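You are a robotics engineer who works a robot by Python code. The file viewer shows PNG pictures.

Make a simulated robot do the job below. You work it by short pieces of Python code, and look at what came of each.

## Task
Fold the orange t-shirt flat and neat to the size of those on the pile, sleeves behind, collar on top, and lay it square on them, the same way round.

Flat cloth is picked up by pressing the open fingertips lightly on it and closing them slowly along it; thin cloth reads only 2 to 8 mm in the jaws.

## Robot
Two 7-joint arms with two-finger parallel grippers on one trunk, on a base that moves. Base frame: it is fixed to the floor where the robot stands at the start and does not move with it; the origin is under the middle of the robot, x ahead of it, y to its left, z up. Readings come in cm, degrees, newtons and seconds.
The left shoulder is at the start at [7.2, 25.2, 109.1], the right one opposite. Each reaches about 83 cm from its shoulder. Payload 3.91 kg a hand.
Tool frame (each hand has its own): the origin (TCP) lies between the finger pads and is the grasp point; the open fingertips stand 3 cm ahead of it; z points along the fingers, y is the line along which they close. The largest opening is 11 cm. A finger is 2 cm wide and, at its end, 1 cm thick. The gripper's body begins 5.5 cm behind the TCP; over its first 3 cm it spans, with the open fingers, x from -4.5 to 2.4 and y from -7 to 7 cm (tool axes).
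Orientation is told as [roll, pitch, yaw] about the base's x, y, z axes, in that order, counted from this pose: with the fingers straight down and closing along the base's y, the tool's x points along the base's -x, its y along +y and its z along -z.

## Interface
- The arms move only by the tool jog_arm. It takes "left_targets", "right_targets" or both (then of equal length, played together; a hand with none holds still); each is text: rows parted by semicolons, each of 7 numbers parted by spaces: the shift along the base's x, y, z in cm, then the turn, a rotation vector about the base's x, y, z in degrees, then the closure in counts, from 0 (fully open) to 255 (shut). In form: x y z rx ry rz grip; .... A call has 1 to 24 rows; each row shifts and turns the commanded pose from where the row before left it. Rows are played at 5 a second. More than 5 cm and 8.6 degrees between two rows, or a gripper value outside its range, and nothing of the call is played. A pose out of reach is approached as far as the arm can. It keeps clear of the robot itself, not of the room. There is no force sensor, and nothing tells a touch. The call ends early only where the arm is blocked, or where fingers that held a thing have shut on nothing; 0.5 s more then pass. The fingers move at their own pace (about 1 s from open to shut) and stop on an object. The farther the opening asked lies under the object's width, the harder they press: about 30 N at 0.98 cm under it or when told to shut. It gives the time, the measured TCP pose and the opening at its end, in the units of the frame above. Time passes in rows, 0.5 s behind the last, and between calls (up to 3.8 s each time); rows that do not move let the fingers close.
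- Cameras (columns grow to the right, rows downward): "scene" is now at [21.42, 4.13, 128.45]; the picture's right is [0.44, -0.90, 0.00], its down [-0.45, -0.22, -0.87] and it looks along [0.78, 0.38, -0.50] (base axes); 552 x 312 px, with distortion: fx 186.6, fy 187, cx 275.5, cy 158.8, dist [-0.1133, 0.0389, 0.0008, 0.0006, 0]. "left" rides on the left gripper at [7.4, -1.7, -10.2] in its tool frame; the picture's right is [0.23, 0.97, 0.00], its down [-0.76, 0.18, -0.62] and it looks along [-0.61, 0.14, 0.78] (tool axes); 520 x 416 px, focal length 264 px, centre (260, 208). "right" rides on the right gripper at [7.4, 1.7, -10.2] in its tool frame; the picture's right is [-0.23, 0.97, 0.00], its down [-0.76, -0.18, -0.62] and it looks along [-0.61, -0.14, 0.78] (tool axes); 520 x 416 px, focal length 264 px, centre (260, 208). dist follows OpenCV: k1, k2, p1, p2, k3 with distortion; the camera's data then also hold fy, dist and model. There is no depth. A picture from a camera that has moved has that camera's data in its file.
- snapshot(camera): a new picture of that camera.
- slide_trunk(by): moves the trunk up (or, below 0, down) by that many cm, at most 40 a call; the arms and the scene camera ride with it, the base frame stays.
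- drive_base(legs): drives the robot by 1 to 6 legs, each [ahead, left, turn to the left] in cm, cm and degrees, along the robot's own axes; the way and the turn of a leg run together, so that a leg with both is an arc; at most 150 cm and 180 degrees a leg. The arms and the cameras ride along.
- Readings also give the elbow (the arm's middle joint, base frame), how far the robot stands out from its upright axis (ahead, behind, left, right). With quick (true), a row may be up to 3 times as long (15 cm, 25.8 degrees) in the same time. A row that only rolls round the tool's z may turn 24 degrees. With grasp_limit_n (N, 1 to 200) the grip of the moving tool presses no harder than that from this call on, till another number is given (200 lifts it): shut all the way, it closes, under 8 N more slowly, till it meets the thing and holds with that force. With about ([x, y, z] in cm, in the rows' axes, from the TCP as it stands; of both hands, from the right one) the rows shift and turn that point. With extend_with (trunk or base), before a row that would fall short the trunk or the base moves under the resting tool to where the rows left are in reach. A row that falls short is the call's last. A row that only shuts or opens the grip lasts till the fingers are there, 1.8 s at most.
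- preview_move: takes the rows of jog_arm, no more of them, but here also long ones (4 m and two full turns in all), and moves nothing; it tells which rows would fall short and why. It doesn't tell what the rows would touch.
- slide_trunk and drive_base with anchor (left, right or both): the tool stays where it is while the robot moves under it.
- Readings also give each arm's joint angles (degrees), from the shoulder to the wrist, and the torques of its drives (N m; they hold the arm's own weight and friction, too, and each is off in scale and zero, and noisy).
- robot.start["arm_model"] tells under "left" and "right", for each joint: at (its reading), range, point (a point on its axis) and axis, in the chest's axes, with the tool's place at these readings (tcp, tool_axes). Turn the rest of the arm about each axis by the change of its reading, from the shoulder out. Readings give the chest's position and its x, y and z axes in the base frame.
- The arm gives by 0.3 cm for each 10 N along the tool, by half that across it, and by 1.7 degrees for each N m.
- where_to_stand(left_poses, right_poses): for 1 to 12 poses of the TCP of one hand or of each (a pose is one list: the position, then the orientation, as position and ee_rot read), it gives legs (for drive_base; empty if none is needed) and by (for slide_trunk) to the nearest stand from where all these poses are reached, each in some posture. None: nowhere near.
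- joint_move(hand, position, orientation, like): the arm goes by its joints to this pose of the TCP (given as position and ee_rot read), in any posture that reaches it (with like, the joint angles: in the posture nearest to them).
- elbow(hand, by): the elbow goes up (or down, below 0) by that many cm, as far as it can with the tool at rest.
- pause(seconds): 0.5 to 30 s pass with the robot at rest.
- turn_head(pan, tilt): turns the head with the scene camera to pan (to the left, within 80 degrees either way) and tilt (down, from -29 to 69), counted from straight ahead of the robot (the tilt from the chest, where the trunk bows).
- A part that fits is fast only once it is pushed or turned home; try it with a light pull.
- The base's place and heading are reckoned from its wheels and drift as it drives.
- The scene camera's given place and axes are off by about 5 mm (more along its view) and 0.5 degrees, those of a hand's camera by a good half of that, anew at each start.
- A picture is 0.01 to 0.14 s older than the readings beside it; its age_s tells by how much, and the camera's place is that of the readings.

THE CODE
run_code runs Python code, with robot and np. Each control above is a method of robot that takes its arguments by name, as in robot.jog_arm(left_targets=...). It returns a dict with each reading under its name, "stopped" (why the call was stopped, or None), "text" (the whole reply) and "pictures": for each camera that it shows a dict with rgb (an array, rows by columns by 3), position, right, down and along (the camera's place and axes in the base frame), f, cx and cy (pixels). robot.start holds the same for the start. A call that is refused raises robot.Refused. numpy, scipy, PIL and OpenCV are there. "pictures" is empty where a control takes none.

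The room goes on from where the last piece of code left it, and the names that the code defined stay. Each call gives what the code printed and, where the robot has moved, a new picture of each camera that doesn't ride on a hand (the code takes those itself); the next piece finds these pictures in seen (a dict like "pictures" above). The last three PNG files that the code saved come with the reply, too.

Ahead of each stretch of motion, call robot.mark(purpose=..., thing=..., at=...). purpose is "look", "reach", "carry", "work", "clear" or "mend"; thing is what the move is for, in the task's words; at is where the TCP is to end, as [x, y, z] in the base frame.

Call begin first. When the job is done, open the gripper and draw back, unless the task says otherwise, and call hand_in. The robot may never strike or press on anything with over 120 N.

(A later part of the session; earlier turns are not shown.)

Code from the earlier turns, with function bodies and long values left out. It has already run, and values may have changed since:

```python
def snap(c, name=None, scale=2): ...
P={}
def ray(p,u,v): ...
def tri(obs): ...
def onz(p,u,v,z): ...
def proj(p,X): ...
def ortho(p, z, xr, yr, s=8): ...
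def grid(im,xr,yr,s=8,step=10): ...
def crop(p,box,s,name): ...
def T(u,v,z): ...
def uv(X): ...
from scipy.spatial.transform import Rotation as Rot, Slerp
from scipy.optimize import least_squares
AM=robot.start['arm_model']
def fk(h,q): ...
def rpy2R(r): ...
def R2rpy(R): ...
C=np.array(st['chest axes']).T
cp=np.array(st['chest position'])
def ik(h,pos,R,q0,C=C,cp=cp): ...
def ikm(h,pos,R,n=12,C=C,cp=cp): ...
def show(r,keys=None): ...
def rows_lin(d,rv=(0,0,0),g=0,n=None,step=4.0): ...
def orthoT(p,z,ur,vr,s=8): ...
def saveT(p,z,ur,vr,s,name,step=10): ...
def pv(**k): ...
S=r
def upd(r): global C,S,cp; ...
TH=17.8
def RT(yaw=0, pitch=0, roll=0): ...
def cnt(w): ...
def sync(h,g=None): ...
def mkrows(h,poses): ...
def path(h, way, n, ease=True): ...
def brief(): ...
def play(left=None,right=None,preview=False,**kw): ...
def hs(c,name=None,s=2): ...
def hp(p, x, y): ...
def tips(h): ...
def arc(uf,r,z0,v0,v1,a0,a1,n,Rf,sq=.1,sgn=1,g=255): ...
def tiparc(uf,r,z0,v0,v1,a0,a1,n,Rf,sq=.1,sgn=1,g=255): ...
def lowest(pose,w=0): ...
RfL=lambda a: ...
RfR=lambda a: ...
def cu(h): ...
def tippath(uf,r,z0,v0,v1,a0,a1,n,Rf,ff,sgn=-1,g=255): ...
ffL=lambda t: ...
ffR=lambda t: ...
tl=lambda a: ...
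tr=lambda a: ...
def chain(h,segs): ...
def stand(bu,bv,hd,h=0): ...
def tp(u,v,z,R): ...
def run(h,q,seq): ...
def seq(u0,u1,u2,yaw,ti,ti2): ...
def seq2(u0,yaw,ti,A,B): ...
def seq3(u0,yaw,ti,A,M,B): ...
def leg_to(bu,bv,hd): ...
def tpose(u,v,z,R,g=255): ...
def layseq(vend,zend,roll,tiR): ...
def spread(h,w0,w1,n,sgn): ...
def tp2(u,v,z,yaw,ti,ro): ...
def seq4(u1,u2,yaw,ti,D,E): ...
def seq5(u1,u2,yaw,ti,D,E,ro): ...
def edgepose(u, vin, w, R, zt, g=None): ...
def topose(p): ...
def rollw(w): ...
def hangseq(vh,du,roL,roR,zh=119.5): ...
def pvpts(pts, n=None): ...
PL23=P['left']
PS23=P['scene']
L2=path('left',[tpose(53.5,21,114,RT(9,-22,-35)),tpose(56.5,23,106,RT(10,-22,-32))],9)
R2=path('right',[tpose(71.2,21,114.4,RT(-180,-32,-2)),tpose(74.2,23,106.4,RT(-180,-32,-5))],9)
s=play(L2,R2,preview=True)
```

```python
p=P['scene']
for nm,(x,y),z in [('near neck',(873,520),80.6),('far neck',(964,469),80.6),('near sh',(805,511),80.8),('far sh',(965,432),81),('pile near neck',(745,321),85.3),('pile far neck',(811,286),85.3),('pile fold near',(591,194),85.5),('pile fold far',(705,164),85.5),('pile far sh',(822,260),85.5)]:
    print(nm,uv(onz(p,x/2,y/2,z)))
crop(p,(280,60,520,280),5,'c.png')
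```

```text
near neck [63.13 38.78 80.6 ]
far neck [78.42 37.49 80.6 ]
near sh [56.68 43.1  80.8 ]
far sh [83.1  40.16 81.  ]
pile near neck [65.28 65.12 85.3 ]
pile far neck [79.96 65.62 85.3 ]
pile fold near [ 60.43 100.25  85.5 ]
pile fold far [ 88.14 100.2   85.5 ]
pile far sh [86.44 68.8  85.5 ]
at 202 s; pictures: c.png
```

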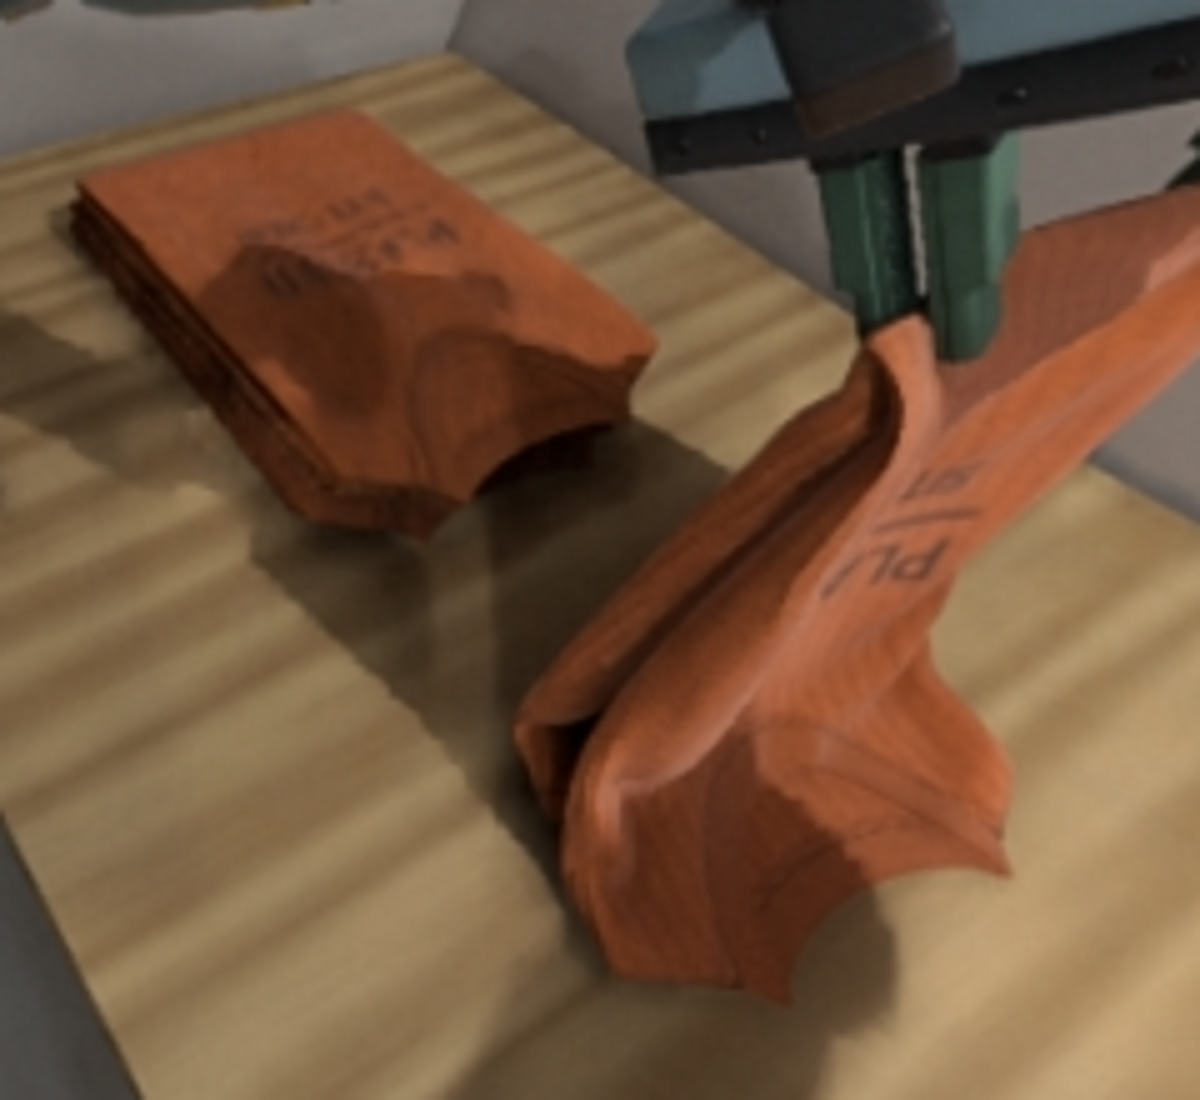

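```python
leg=leg_to(16.3,48.0,49.5);print(leg)
robot.mark(purpose='carry',thing='orange t-shirt',at=[float(x) for x in T(64.4,72.4,108.3)])
r=upd(robot.drive_base(legs=[leg]));sync('left');sync('right');brief()
if r['stopped']: print(r['text'])
hs('scene','s0.png'); hs('left','l0.png'); hs('right','r0.png')
```

```text
[12.2, 9.74, 0.0]
left uvz [ 64.35  72.64 108.21] cmd [ 64.35  72.64 108.21] rot [-36.5, -12.7, 38.0] w 0.66 q [126.6, -8.3, -71.6, 60.8, -72.9, 75.6, -142.9] tq [19.87, 0.26, 8.0, 0.84, 0.47, -0.74, 0.09] el [ 28.83  89.15 113.8 ]
right uvz [ 81.66  71.29 108.85] cmd [ 81.66  71.29 108.85] rot [6.2, 31.7, -159.4] w 0.75 q [146.2, 42.1, -101.5, 88.3, -103.3, 102.7, 87.9] tq [16.38, -1.07, 6.47, -1.87, -0.73, 0.26, 0.13] el [ 71.22  41.91 120.4 ]
t 203.4 stopped None base [15.93 47.73] 66.7
at 204 s; pictures: scene, s0.png, l0.png, r0.png
```

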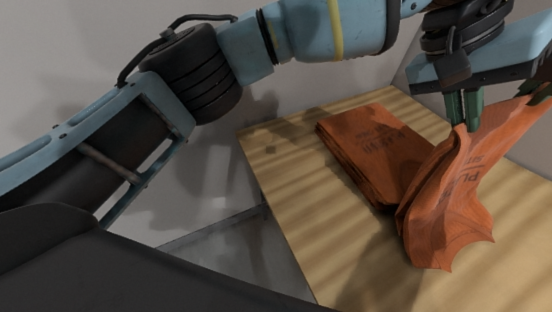

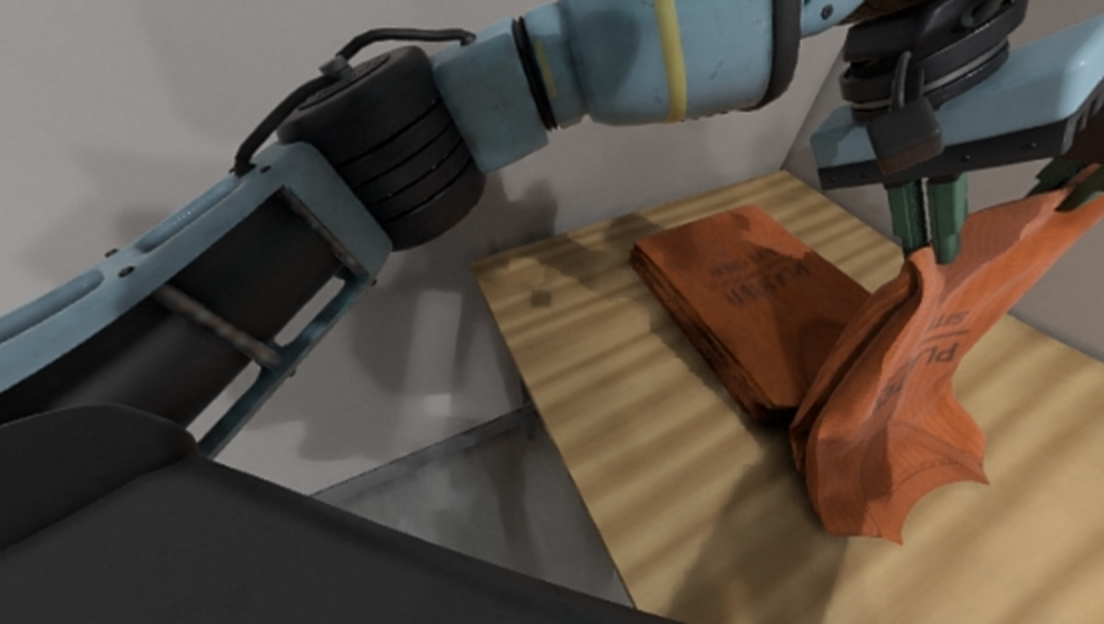

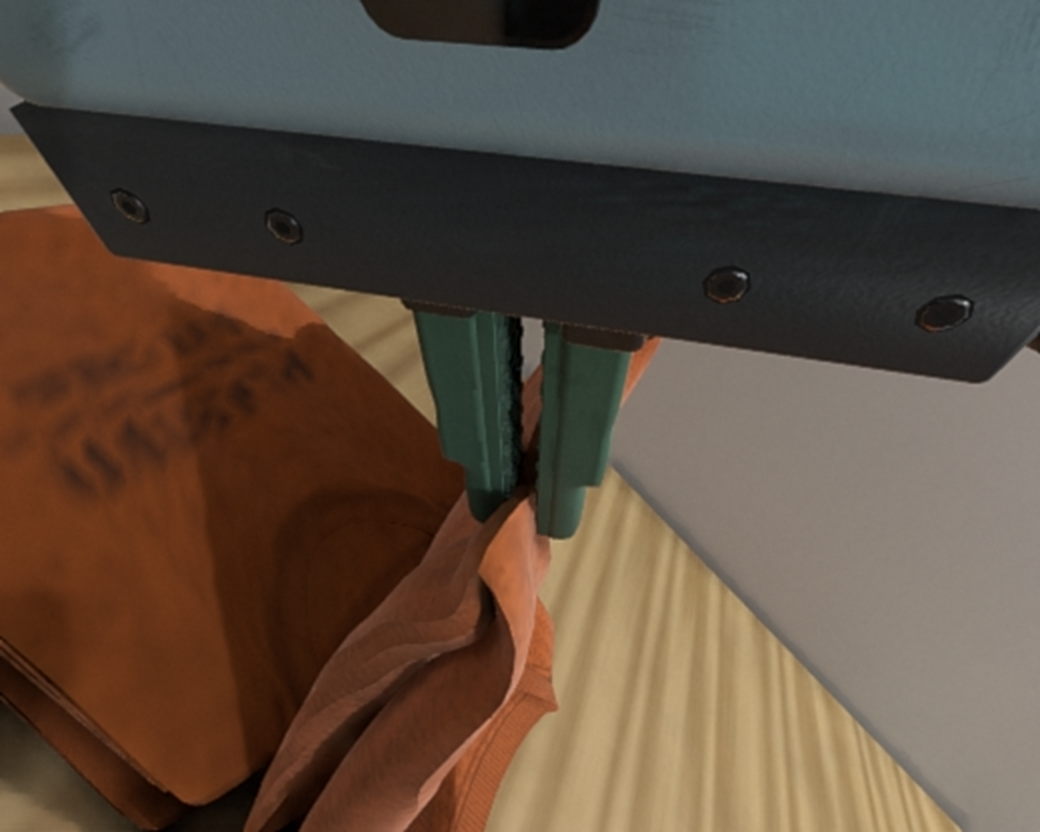

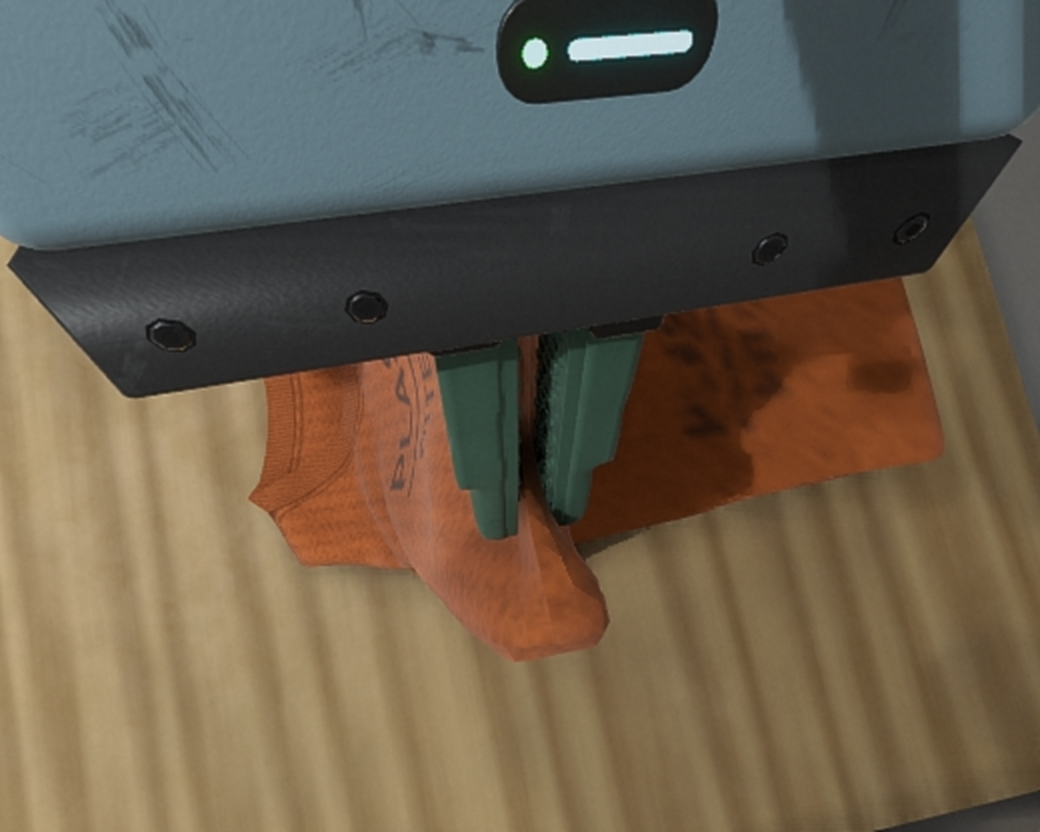

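```python
p=P['scene']
for nm,(x,y),z in [('near neck',(902,545),80.8),('far neck',(988,484),80.8),('near sh',(828,535),81),('far sh',(985,440),81),('pile fold near',(633,245),85.5),('pile fold far',(753,205),85.5),('pile near sh',(755,402),85)]:
    print(nm,uv(onz(p,x/2,y/2,z)))
pr=P['right'];pl=P['left']
print('far neck',[ (uv(x),e) for x,e in [tri([(p,988/2,484/2),(pr,*hp(pr,249,498)),(pl,*hp(pl,557,710))])]])
print('pile fold far',[ (uv(x),e) for x,e in [tri([(p,753/2,205/2),(pr,*hp(pr,943,455))])]])
print('pile near sh',[ (uv(x),e) for x,e in [tri([(p,757/2,403/2),(pl,*hp(pl,185,803))])]])
crop(p,(290,80,530,300),5,'c.png')
saveT(pr,85.5,(55,100),(45,110),14,'t.png',5)
saveT(pl,85.5,(50,100),(55,110),14,'t2.png',5)
```

```text
near neck [64.08 51.17 80.8 ]
far neck [79.29 50.74 80.8 ]
near sh [57.45 55.52 81.  ]
far sh [84.7  53.76 81.  ]
pile fold near [ 60.12 100.16  85.5 ]
pile fold far [ 87.36 100.19  85.5 ]
pile near sh [58.42 70.65 85.  ]
far neck [(array([80.45, 50.7 , 79.53]), [0.36, 0.15, 0.21])]
pile fold far [(array([ 87.5 , 100.51,  85.61]), [0.31, 0.31])]
pile near sh [(array([60.47, 70.37, 82.79]), [0.45, 0.45])]
at 204 s; pictures: c.png, t.png, t2.png
```

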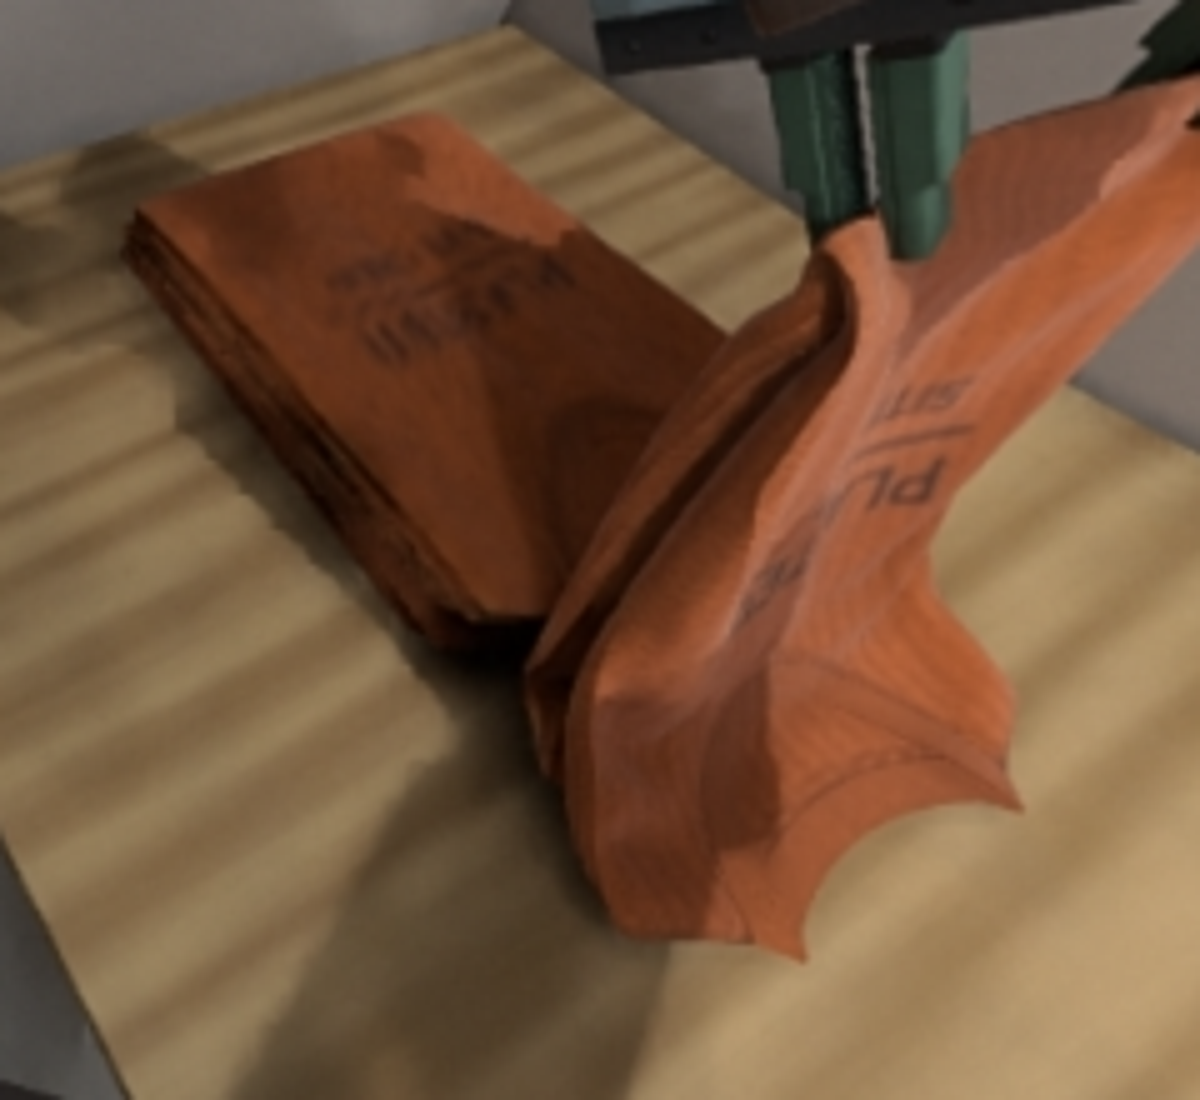

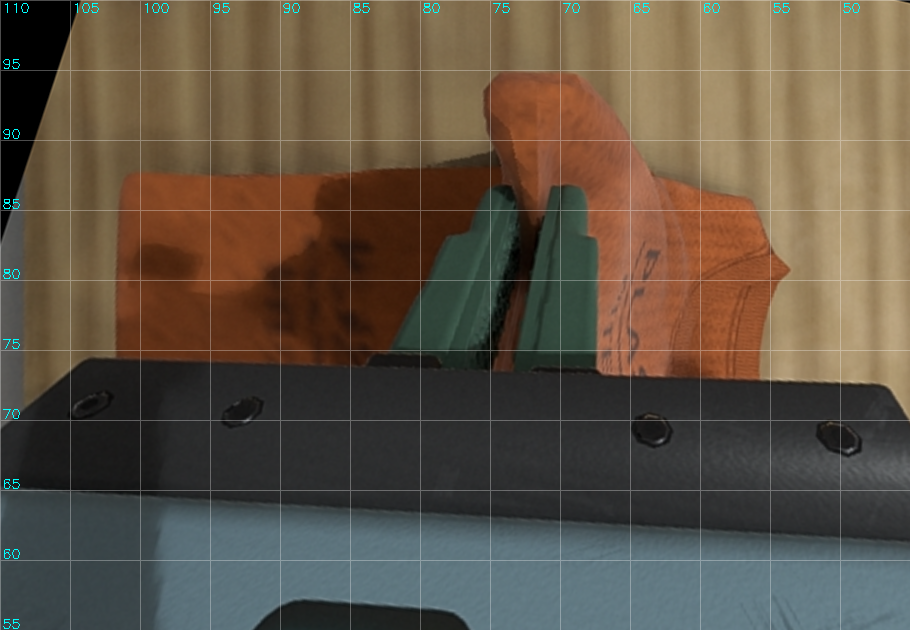

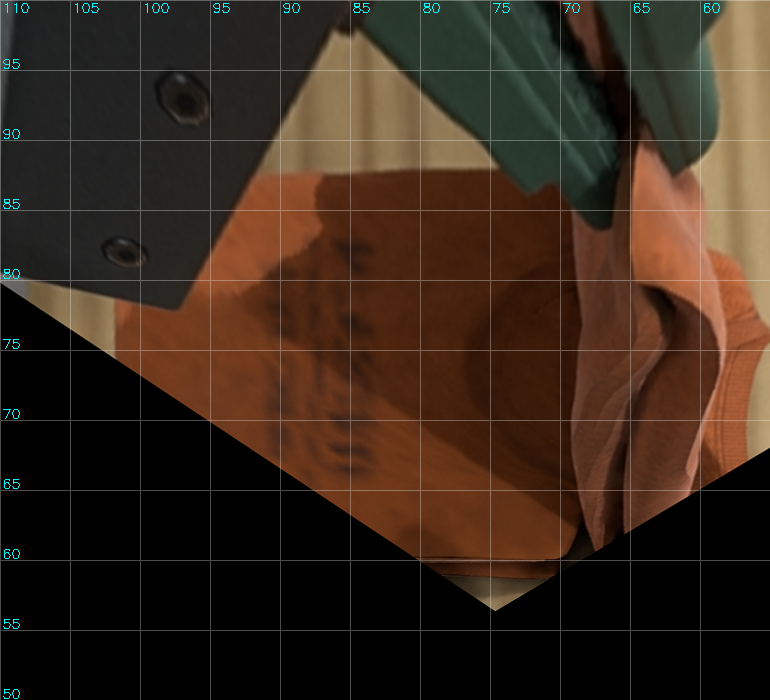

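```python
leg=leg_to(15.9,59.2,49.0);print(leg)
robot.mark(purpose='carry',thing='orange t-shirt',at=[float(x) for x in T(64.3,84.1,108.2)])
r=upd(robot.drive_base(legs=[leg]));sync('left');sync('right');brief()
if r['stopped']: print(r['text'])
hs('scene','s0.png'); hs('left','l0.png'); hs('right','r0.png')
```

```text
[8.62, 7.56, 0.1]
left uvz [ 64.26  83.71 108.3 ] cmd [ 64.26  83.71 108.3 ] rot [-36.3, -12.8, 38.1] w 0.66 q [126.6, -8.4, -71.7, 60.8, -72.9, 75.6, -142.8] tq [20.18, 1.42, 7.38, 0.55, 0.32, -0.73, 0.14] el [ 28.69 100.44 113.81]
right uvz [ 81.6   82.45 108.94] cmd [ 81.6   82.45 108.94] rot [5.9, 31.7, -159.3] w 0.75 q [146.2, 42.2, -101.5, 88.3, -103.3, 102.7, 87.9] tq [15.46, -1.86, 6.33, -1.84, -0.79, 0.11, 0.13] el [ 71.26  53.49 120.4 ]
t 206.1 stopped None base [16.44 58.75] 67.2
at 206 s; pictures: scene, s0.png, l0.png, r0.png
```

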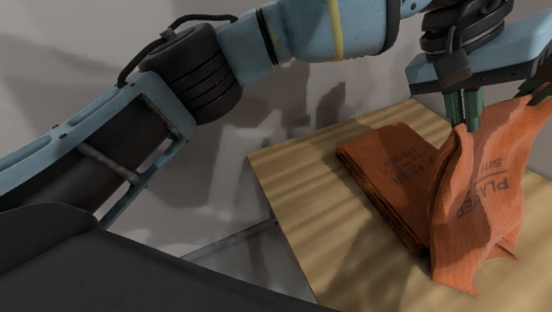

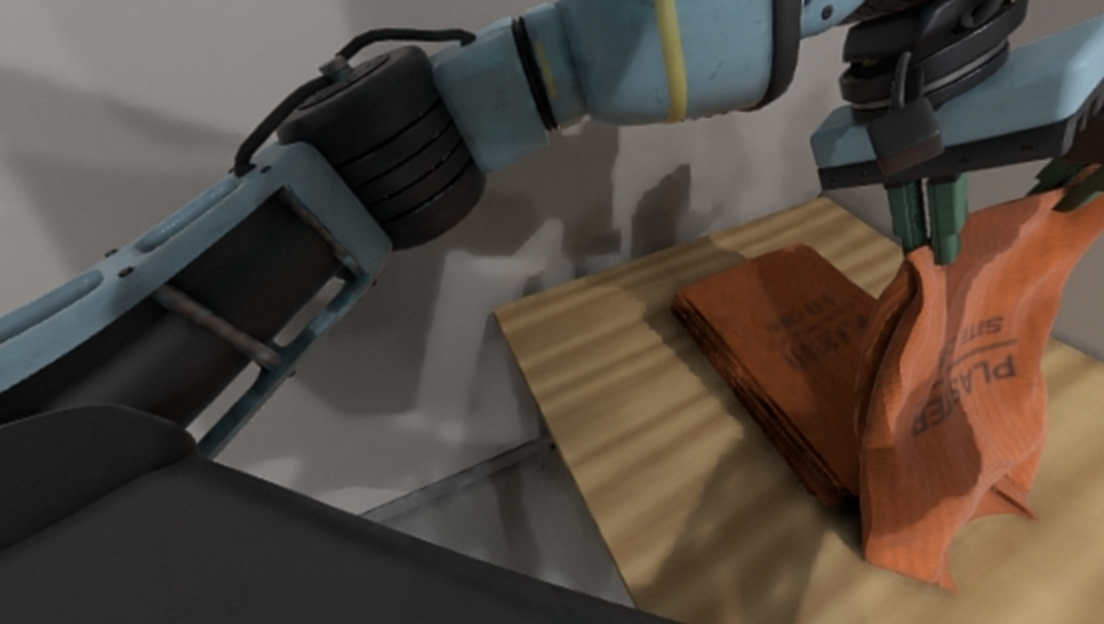

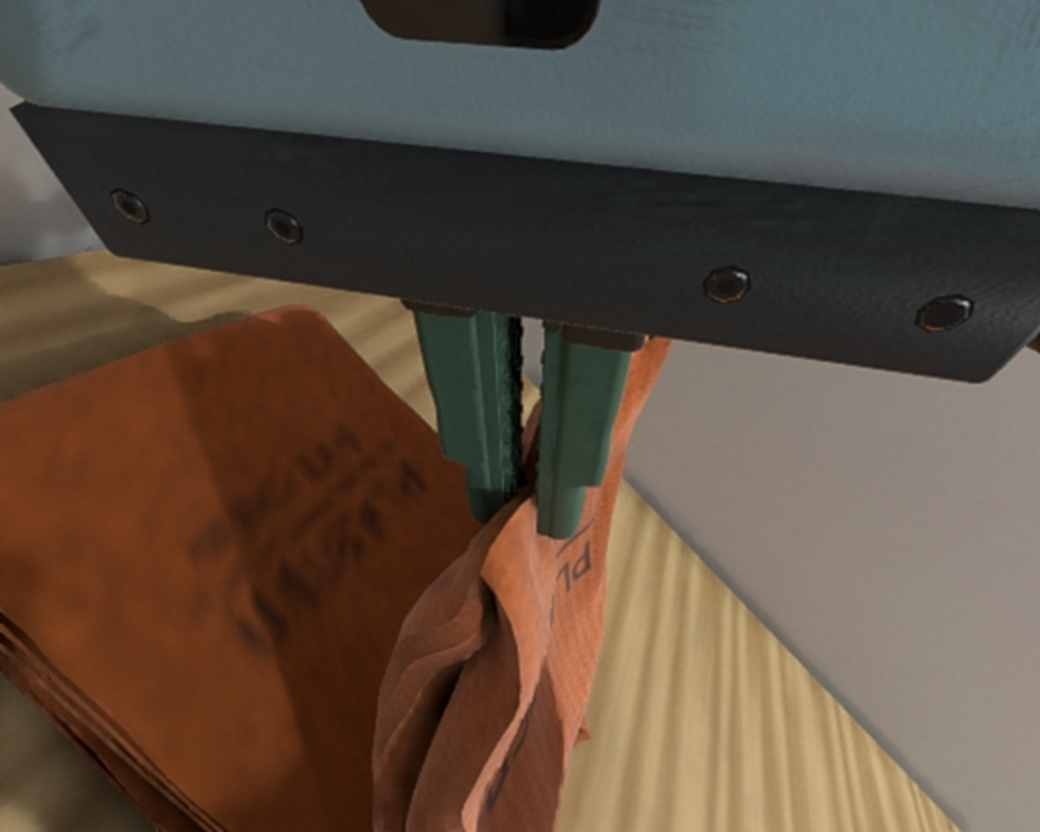

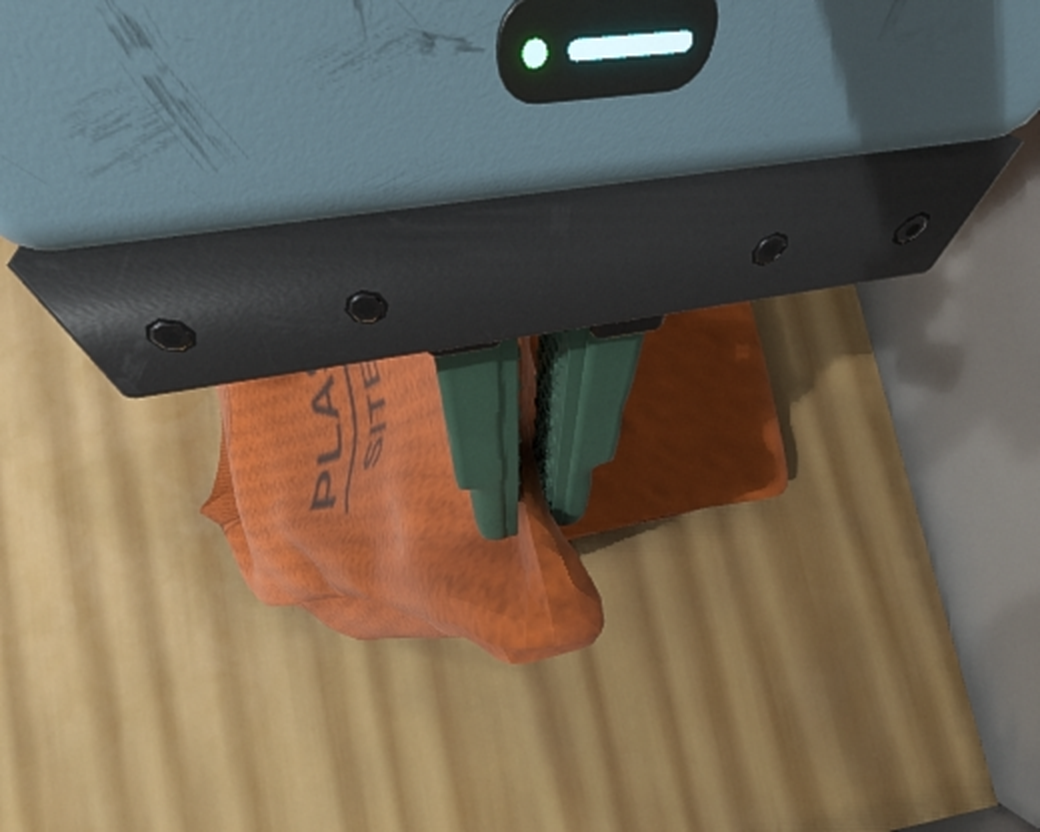

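```python
p=P['scene'];pr=P['right'];pl=P['left']
for nm,(x,y),z in [('near neck',(952,591),80.5),('far neck',(1038,519),80.5),('near sh',(866,562),81),('pile fold near',(673,297),85.5),('pile fold far',(803,243),85.5),('table corner near',(495,311),80),('table corner far',(824,196),80)]:
    print(nm,uv(onz(p,x/2,y/2,z)))
print('far neck',[ (uv(x),e) for x,e in [tri([(p,1038/2,519/2),(pr,*hp(pr,200,511)),(pl,*hp(pl,591,740))])]])
print('pile fold far',[ (uv(x),e) for x,e in [tri([(p,803/2,243/2),(pr,*hp(pr,787,490)),(pl,*hp(pl,318,305))])]])
print('table corner',uv(onz(pr,*hp(pr,998,805),80)))
crop(p,(312,90,552,310),5,'c.png')
saveT(pr,85.5,(55,100),(50,115),14,'t.png',5)
saveT(pl,85.5,(50,100),(55,115),14,'t2.png',5)
```

```text
near neck [64.87 58.4  80.5 ]
far neck [80.1  58.54 80.5 ]
near sh [58.99 63.59 81.  ]
pile fold near [58.97 99.94 85.5 ]
pile fold far [ 87.33 100.17  85.5 ]
table corner near [ 36.07 112.94  80.  ]
table corner far [113.92 112.89  80.  ]
far neck [(array([80.64, 58.53, 79.69]), [0.34, 0.17, 0.21])]
pile fold far [(array([ 87.46, 100.3 ,  85.94]), [0.47, 0.46, 0.42])]
table corner [114.25 113.82  80.  ]
at 206 s; pictures: c.png, t.png, t2.png
```

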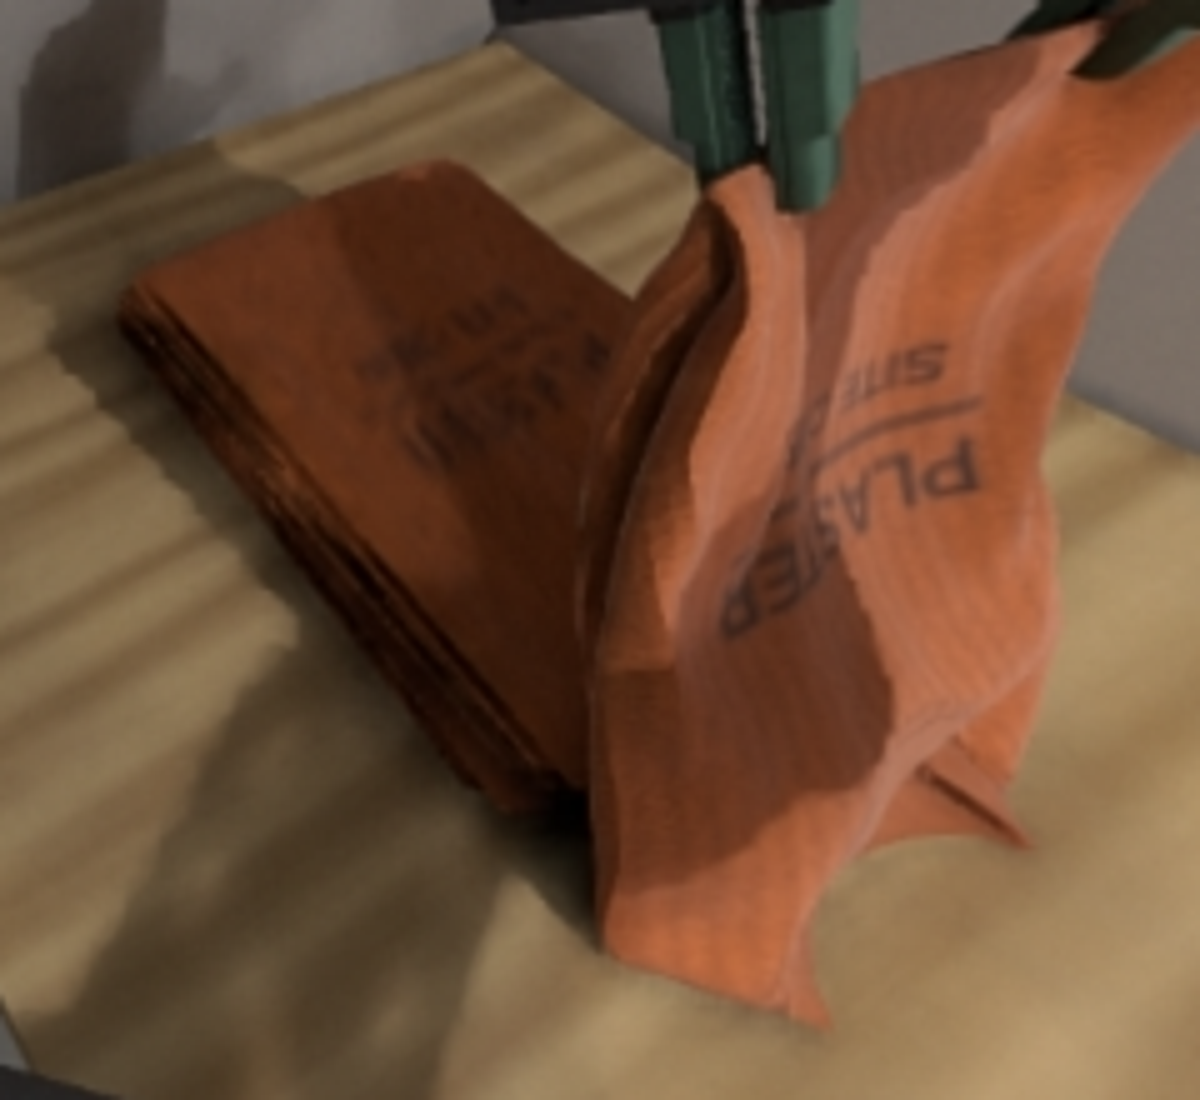

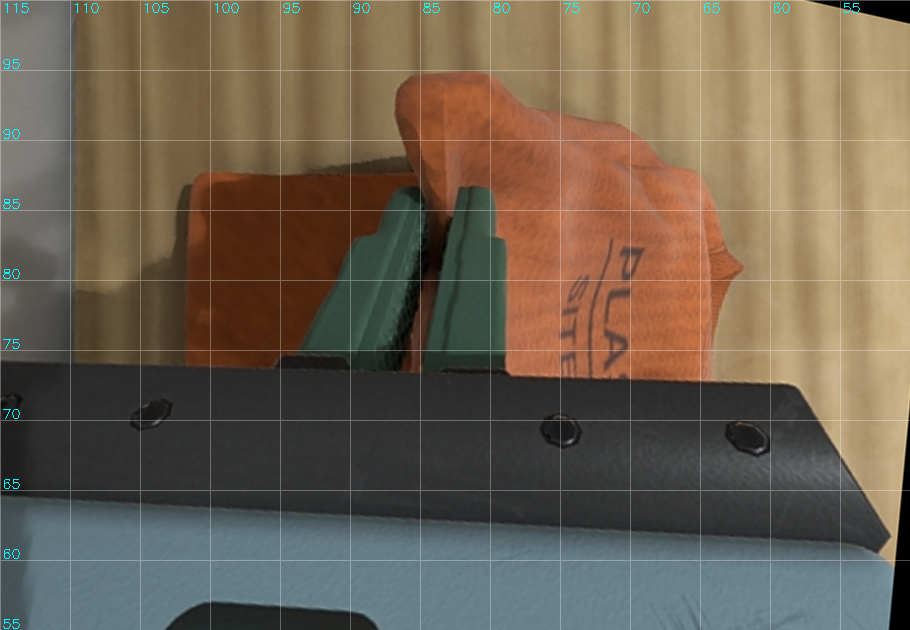

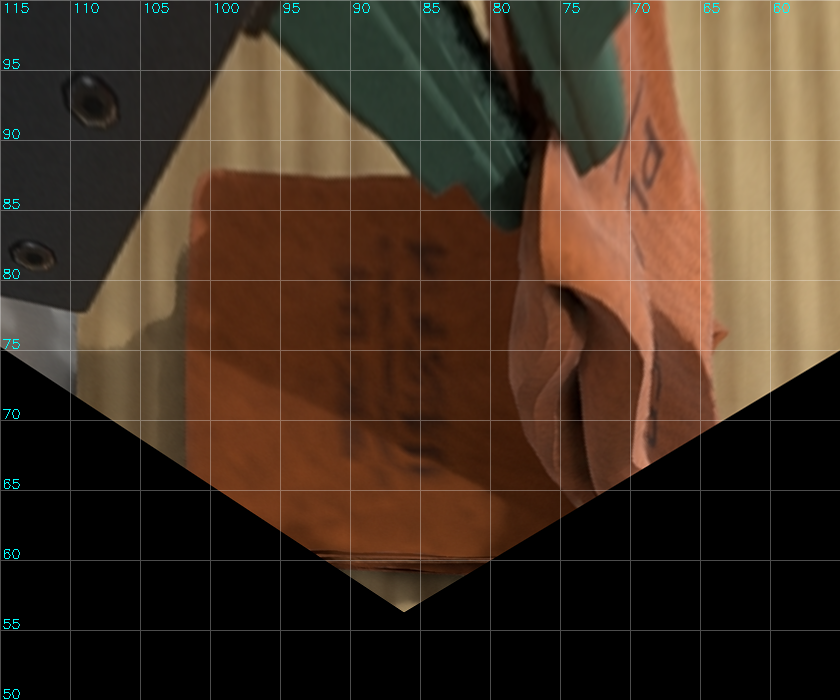

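```python
def tip(h): return uv(np.array(S[h+'_position'])+3*rpy2R(S[h+'_ee_rot'])[:,2])
print(tip('left'),tip('right'))
RL1=RT(8,-22,-22);RL2=RT(5,-22,-10);RR1=RT(-180,-32,-7);RR2=RT(-180,-32,-10)
L=path('left',[tpose(65.2,91.5,98.5,RL1),tpose(65.1,96,92.5,RT(6,-22,-14)),tpose(65.1,97.8,89.5,RL2)],12)
R_=path('right',[tpose(83.1,91.5,98.9,RR1),tpose(83.1,96,92.9,RT(-180,-32,-9)),tpose(83.1,97.8,89.9,RR2)],12)
print(play(L,R_,preview=True))
def trace(h,ps):
    q=np.array(S[h+'_joint angles'],float)
    for p_,R,g in ps:
        q,e=ik(h,p_,R,q,C,cp);pts=fk(h,q)[2]@C.T+cp
        print(h[0],'tip',uv(p_+3*R[:,2]).round(1),q.round(0),e,'el',uv(pts[3]).round(0),'wr',uv(pts[5]).round(0),'low',round(lowest((p_,R,g)),1))
fin=lambda u,v,z,R:(T(*tpose(u,v,z,R)[0]),R,255)
trace('left',L+[fin(65.1,100.5,87.5,RL2)]);trace('right',R_+[fin(83.1,100.5,87.9,RR2)])
print(AM['left']['range'])
```

```text
[ 65.38  82.23 105.94] [ 83.18  82.22 106.4 ]
every row is in reach
l tip [ 65.4  83.2 105.1] [ 126.   -8.  -72.   61.  -74.   76. -144.] 0.0 el [ 29. 101. 114.] wr [ 57.  94. 123.] low 107.4
l tip [ 65.3  84.5 104.1] [ 126.   -7.  -73.   61.  -74.   76. -146.] 0.0 el [ 28. 101. 113.] wr [ 57.  95. 122.] low 106.6
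l tip [ 65.3  86.  102.9] [ 125.   -6.  -74.   61.  -75.   76. -148.] 0.0 el [ 28. 102. 113.] wr [ 57.  96. 121.] low 105.7
l tip [ 65.3  87.6 101.6] [ 124.   -5.  -75.   61.  -76.   76. -150.] 0.0 el [ 28. 102. 112.] wr [ 57.  97. 120.] low 104.7
l tip [ 65.2  89.3 100.2] [ 124.   -4.  -76.   60.  -78.   76. -152.] 0.0 el [ 27. 103. 112.] wr [ 57.  98. 119.] low 103.5
l tip [65.2 91.2 98.8] [ 123.   -3.  -77.   60.  -79.   75. -155.] 0.0 el [ 27. 103. 111.] wr [ 57.  99. 118.] low 102.4
l tip [65.2 92.6 97. ] [ 122.   -2.  -79.   60.  -80.   74. -157.] 0.0 el [ 27. 103. 111.] wr [ 57. 100. 116.] low 101.0
l tip [65.1 94.  95.2] [ 121.   -2.  -80.   60.  -82.   73. -158.] 0.0 el [ 27. 104. 110.] wr [ 57. 100. 115.] low 99.5
l tip [65.1 95.2 93.5] [ 120.   -1.  -82.   60.  -84.   72. -160.] 0.0 el [ 26. 104. 110.] wr [ 57. 101. 113.] low 98.2
l tip [65.1 96.3 92. ] [ 119.   -1.  -83.   60.  -86.   71. -162.] 0.0 el [ 26. 104. 109.] wr [ 57. 101. 112.] low 97.0
l tip [65.1 97.1 90.6] [ 119.   -1.  -84.   60.  -87.   70. -163.] 0.0 el [ 26. 104. 109.] wr [ 57. 101. 111.] low 95.9
l tip [65.1 97.8 89.5] [ 118.   -1.  -85.   59.  -89.   69. -163.] 0.0 el [ 26. 104. 108.] wr [ 57. 101. 110.] low 95.0
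l tip [ 65.1 100.5  87.5] [ 116.   -0.  -86.   55.  -88.   68. -169.] 0.0 el [ 26. 104. 107.] wr [ 57. 104. 108.] low 93.0
r tip [ 83.2  83.2 105.6] [ 145.   41. -102.   87. -104.  102.   88.] 0.0 el [ 71.  54. 120.] wr [ 72.  85. 124.] low 109.8
r tip [ 83.2  84.5 104.6] [ 144.   39. -102.   85. -104.  101.   88.] 0.0 el [ 71.  56. 120.] wr [ 72.  86. 123.] low 108.7
r tip [ 83.2  86.  103.4] [ 142.   36. -102.   82. -105.  100.   89.] 0.0 el [ 71.  57. 119.] wr [ 72.  88. 122.] low 107.5
r tip [ 83.1  87.6 102.1] [ 141.   34. -103.   79. -105.   99.   89.] 0.0 el [ 70.  59. 119.] wr [ 71.  90. 121.] low 106.1
r tip [ 83.1  89.3 100.6] [ 139.   30. -103.   75. -106.   97.   88.] 0.0 el [ 70.  61. 118.] wr [ 71.  91. 119.] low 104.7
r tip [83.1 91.2 99.2] [ 137.   27. -104.   71. -106.   96.   88.] 0.0 el [ 69.  63. 117.] wr [ 71.  93. 118.] low 103.1
r tip [83.1 92.6 97.4] [ 135.   24. -104.   67. -107.   94.   87.] 0.0 el [ 69.  64. 116.] wr [ 71.  95. 116.] low 101.3
r tip [83.1 94.  95.6] [ 132.   21. -105.   62. -107.   93.   86.] 0.0 el [ 68.  66. 115.] wr [ 71.  97. 114.] low 99.4
r tip [83.1 95.2 93.9] [ 130.   18. -105.   58. -108.   92.   86.] 0.0 el [ 67.  68. 114.] wr [ 71.  98. 112.] low 97.6
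r tip [83.1 96.3 92.4] [ 128.   15. -106.   53. -108.   90.   84.] 0.0 el [ 66.  69. 113.] wr [ 71.  99. 111.] low 96.0
r tip [83.1 97.1 91. ] [ 127.   13. -106.   49. -108.   89.   83.] 0.0 el [ 65.  70. 112.] wr [ 71. 100. 109.] low 94.6
r tip [83.1 97.8 89.9] [ 125.   11. -106.   45. -109.   88.   82.] 0.0 el [ 64.  71. 111.] wr [ 71. 101. 108.] low 93.4
r tip [ 83.1 100.5  87.9] [ 121.   -0. -106.   24. -108.   84.   74.] 0.0 el [ 60.  75. 109.] wr [ 71. 104. 106.] low 91.4
[[-66.0, 170.0], [-23.0, 147.0], [-147.0, 147.0], [2.0, 144.0], [-164.0, 164.0], [-115.0, 115.0], [-172.0, 172.0]]
at 206 s; pictures: scene
```

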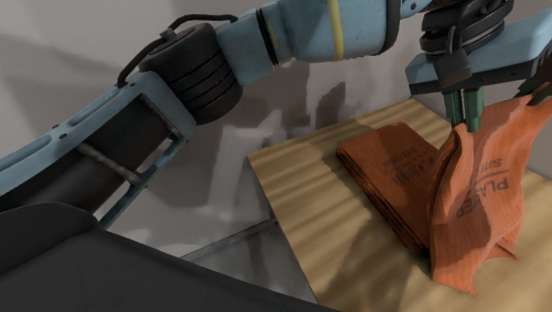

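```python
p=P['scene']
crop(p,(160,130,330,300),6,'c.png')
for (x,y) in [(400,521),(470,490),(540,457),(380,516),(540,440)]:
    print((x,y),uv(onz(p,x/2,y/2,0)))
rg=np.array(AM['left']['range'])
for yaw,pit,rol in [(10,-22,-6),(10,-22,-10),(15,-22,-8),(10,-12,-8),(10,-30,-8)]:
  R=RT(yaw,pit,rol);pos=fin(65.1,100.5,87.5,R)[0]
  print(yaw,pit,rol)
  for q3 in (-95,-86,-75,-65,-55):
    def f(q):
        pp,Rq,_=fk('left',q)
        return np.r_[C@pp+cp-pos,Rot.from_matrix(C@Rq@R.T).as_rotvec()*30,(q[2]-q3)*.1]
    q=least_squares(f,[116,0,q3,55,-88,68,-169]).x;pts=fk('left',q)[2]@C.T+cp
    print('  ',q.round(0),'el',uv(pts[3]).round(1),'wr',uv(pts[5]).round(0))
for yaw,pit,rol in [(-180,-32,-5),(-180,-32,0),(-180,-38,-5),(-180,-32,-10)]:
    R=RT(yaw,pit,rol);print(yaw,pit,rol,ik('right',fin(83.1,100.5,87.9,R)[0],R,np.array([125,11,-106,45,-109,88,82.]),C,cp))
```

```text
(400, 521) [ -6.11 112.71   0.  ]
(470, 490) [ 16.9  112.61   0.  ]
(540, 457) [ 41.66 112.85   0.  ]
(380, 516) [-11.65 116.69   0.  ]
(540, 440) [ 44.1  118.16   0.  ]
10 -22 -6
   [ 121.   -1.  -95.   57.  -84.   64. -161.] el [ 26.1 104.1 109.6] wr [ 57. 103. 108.]
   [ 117.   -0.  -86.   57.  -93.   69. -161.] el [ 26.  104.  107.4] wr [ 57. 103. 108.]
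   [ 111.   -1.  -75.   57. -103.   75. -162.] el [ 26.2 103.5 104.6] wr [ 57. 103. 108.]
   [ 106.   -3.  -65.   57. -113.   80. -164.] el [ 26.5 102.6 102.3] wr [ 57. 103. 108.]
   [ 101.   -6.  -55.   57. -123.   85. -167.] el [ 27.  101.2 100.2] wr [ 57. 103. 108.]
10 -22 -10
   [ 121.   -0.  -95.   55.  -79.   63. -164.] el [ 26.  104.1 109.4] wr [ 57. 104. 108.]
   [ 117.   -0.  -86.   55.  -88.   68. -164.] el [ 26.  104.1 107.3] wr [ 57. 104. 108.]
   [ 111.   -1.  -75.   55.  -98.   74. -164.] el [ 26.1 103.6 104.8] wr [ 57. 104. 108.]
   [ 106.   -3.  -65.   55. -108.   79. -165.] el [ 26.4 102.7 102.6] wr [ 57. 104. 108.]
   [ 102.   -6.  -55.   55. -118.   84. -168.] el [ 26.9 101.4 100.6] wr [ 57. 104. 108.]
15 -22 -8
   [ 121.   -0.  -95.   56.  -81.   64. -158.] el [ 26.  104.1 109.5] wr [ 57. 103. 108.]
   [ 117.   -0.  -86.   56.  -90.   68. -157.] el [ 26.  104.1 107.3] wr [ 57. 103. 108.]
   [ 111.   -1.  -75.   56. -101.   74. -158.] el [ 26.1 103.6 104.7] wr [ 57. 103. 108.]
   [ 106.   -3.  -65.   56. -110.   80. -160.] el [ 26.4 102.6 102.4] wr [ 57. 103. 108.]
   [ 102.   -6.  -55.   56. -120.   85. -162.] el [ 26.9 101.3 100.4] wr [ 57. 103. 108.]
10 -12 -8
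   [ 121.  -11.  -95.   36.  -76.   76. -173.] el [ 30.   99.1 109.7] wr [ 61. 104. 109.]
   [ 118.  -11.  -86.   36.  -86.   79. -172.] el [ 30.   99.1 108.5] wr [ 61. 104. 109.]
   [ 115.  -12.  -75.   36.  -98.   83. -173.] el [ 30.1  98.9 107. ] wr [ 61. 104. 109.]
   [ 112.  -13.  -65.   36. -108.   87. -173.] el [ 30.2  98.4 105.8] wr [ 61. 104. 109.]
   [ 109.  -15.  -55.   36. -119.   90. -175.] el [ 30.5  97.7 104.7] wr [ 61. 104. 109.]
10 -30 -8
   [ 120.    6.  -95.   67.  -87.   54. -156.] el [ 23.5 106.5 108.8] wr [ 54. 103. 106.]
   [ 115.    6.  -86.   67.  -95.   60. -157.] el [ 23.4 106.4 106.2] wr [ 54. 103. 106.]
   [ 108.    5.  -75.   67. -105.   67. -158.] el [ 23.5 105.7 103.1] wr [ 54. 103. 106.]
   [ 103.    2.  -65.   67. -113.   73. -160.] el [ 23.9 104.6 100.3] wr [ 54. 103. 106.]
   [  97.   -1.  -55.   67. -122.   79. -163.] el [ 24.4 102.9  97.8] wr [ 54. 103. 106.]
-180 -32 -5 (array([ 122.5,    7.2, -105.1,   38.3, -109.6,   82.3,   82.3]), np.float64(0.0))
-180 -32 0 (array([ 123.2,   12.3, -104.3,   47.4, -110.9,   79.7,   88.6]), np.float64(0.0))
-180 -38 -5 (array([ 123. ,    8.4, -107.9,   44.8, -114.2,   82.1,   88.6]), np.float64(0.0))
-180 -32 -10 (array([ 1.208e+02, -1.000e-01, -1.059e+02,  2.420e+01, -1.088e+02,
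        8.410e+01,  7.350e+01]), np.float64(0.0))
at 206 s; pictures: c.png
```

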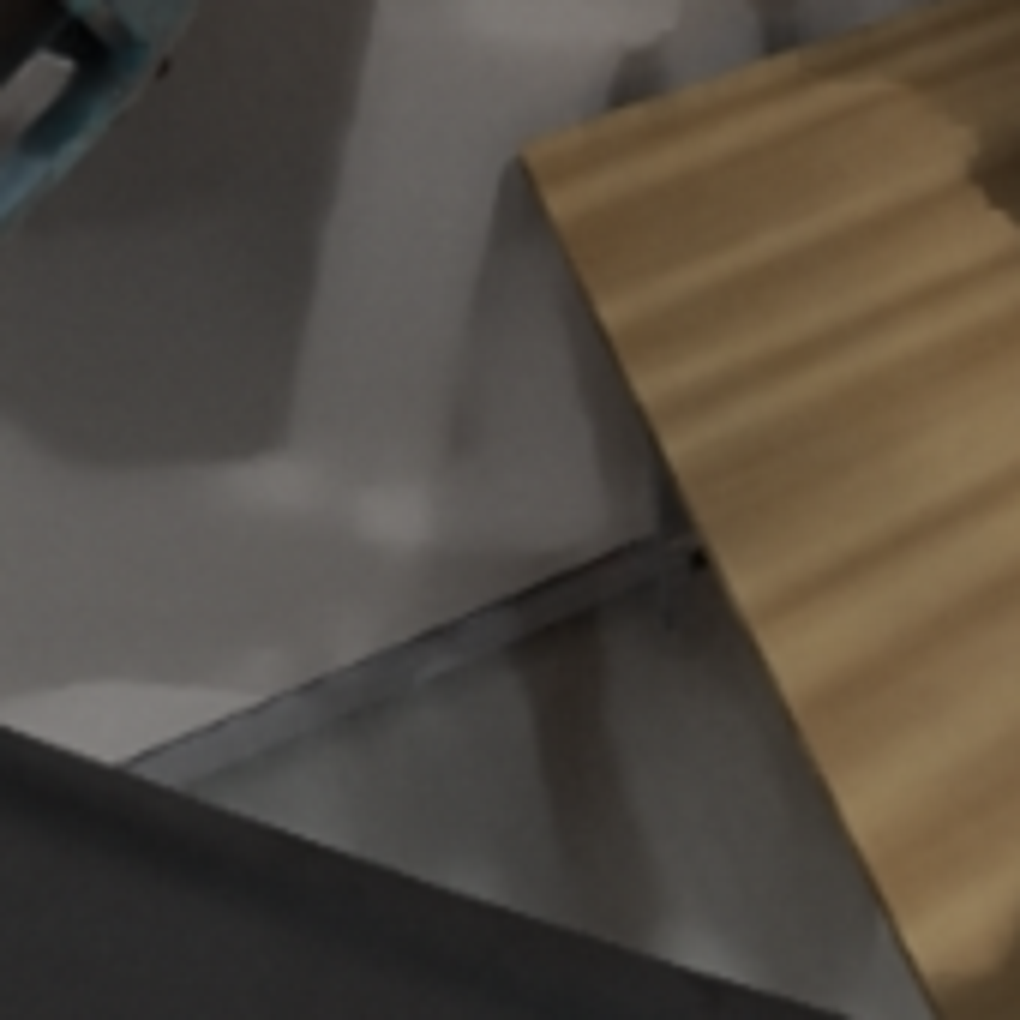

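```python
RL2=RT(12,-17,-6);RR2=RT(-180,-34,-5)
L=path('left',[tpose(65.2,91.5,98.5,RT(11,-19,-20)),tpose(65.1,95.6,92.8,RT(12,-17.5,-11)),tpose(65.0,97.5,89.8,RL2)],13)
R_=path('right',[tpose(83.1,91.5,98.9,RT(-180,-33,-5)),tpose(83.0,95.6,93.2,RR2),tpose(83.0,97.5,90.2,RR2)],13)
print(play(L,R_,preview=True))
trace('left',L[1::2]+[L[-1],fin(65.0,100.5,87.5,RL2)])
for a,b in zip(L,R_): print((uv(a[0]+3*a[1][:,2])-uv(b[0]+3*b[1][:,2])).round(1),end=' ')
```

```text
every row is in reach
l tip [ 65.3  84.2 104.3] [ 126.   -8.  -73.   60.  -74.   76. -145.] 0.0 el [ 28. 101. 113.] wr [ 57.  94. 122.] low 106.9
l tip [ 65.3  87.  102.1] [ 125.   -7.  -75.   58.  -75.   78. -148.] 0.0 el [ 28. 101. 113.] wr [ 58.  96. 121.] low 105.3
l tip [65.2 90.2 99.6] [ 125.   -6.  -77.   56.  -77.   78. -152.] 0.0 el [ 28. 102. 112.] wr [ 58.  98. 119.] low 103.5
l tip [65.2 93.  96.5] [ 124.   -5.  -80.   55.  -80.   78. -155.] 0.0 el [ 28. 102. 112.] wr [ 58.  99. 116.] low 101.2
l tip [65.1 95.2 93.4] [ 122.   -5.  -84.   54.  -84.   76. -156.] 0.0 el [ 28. 102. 111.] wr [ 58. 100. 114.] low 98.8
l tip [65.  96.9 90.8] [ 121.   -5.  -87.   54.  -87.   75. -157.] 0.0 el [ 28. 102. 110.] wr [ 59. 100. 112.] low 96.9
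l tip [65.  97.5 89.8] [ 121.   -5.  -88.   54.  -88.   74. -157.] 0.0 el [ 28. 102. 110.] wr [ 59. 100. 111.] low 96.1
l tip [ 65.  100.5  87.5] [ 118.   -5.  -88.   49.  -88.   73. -163.] 0.0 el [ 28. 102. 108.] wr [ 59. 103. 108.] low 93.8
[-17.8   0.   -0.5] [-17.8   0.   -0.5] [-17.8   0.   -0.5] [-17.8   0.   -0.4] [-17.9   0.   -0.4] [-17.9   0.   -0.4] [-17.9   0.   -0.4] [-17.9   0.   -0.4] [-17.9   0.   -0.4] [-17.9   0.   -0.4] [-17.9   0.   -0.4] [-18.    0.   -0.4] [-18.    0.   -0.4]
at 206 s; pictures: scene
```

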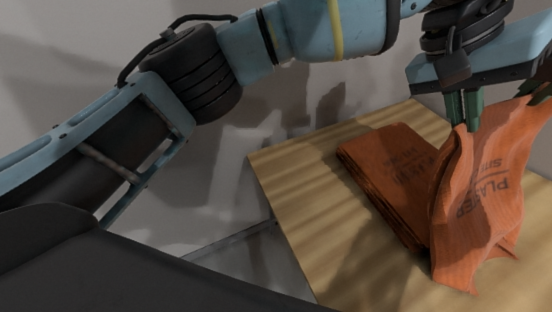

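```python
robot.mark(purpose='carry',thing='orange t-shirt',at=[float(x) for x in L[-1][0]])
r=play(L,R_);brief()
hs('scene','s0.png'); hs('left','l0.png'); hs('right','r0.png')
```

```text
left uvz [64.09 97.86 92.67] cmd [64.12 97.8  92.65] rot [-9.8, -15.2, 31.8] w 0.63 q [120.4, -4.9, -87.0, 54.5, -88.6, 74.7, -157.6] tq [21.25, 0.8, 6.53, 0.28, -0.18, -0.42, 0.11] el [ 27.77 102.18 109.5 ]
right uvz [81.26 97.78 92.65] cmd [81.32 97.72 92.68] rot [6.2, 33.7, -158.6] w 0.75 q [126.0, 16.2, -104.6, 55.7, -112.1, 86.5, 89.1] tq [20.58, 1.37, 4.72, -1.45, -0.86, 0.13, 0.16] el [ 66.42  68.79 111.79]
t 209.5 stopped None base [16.44 58.78] 67.2
at 211 s; pictures: scene, s0.png, l0.png, r0.png
```

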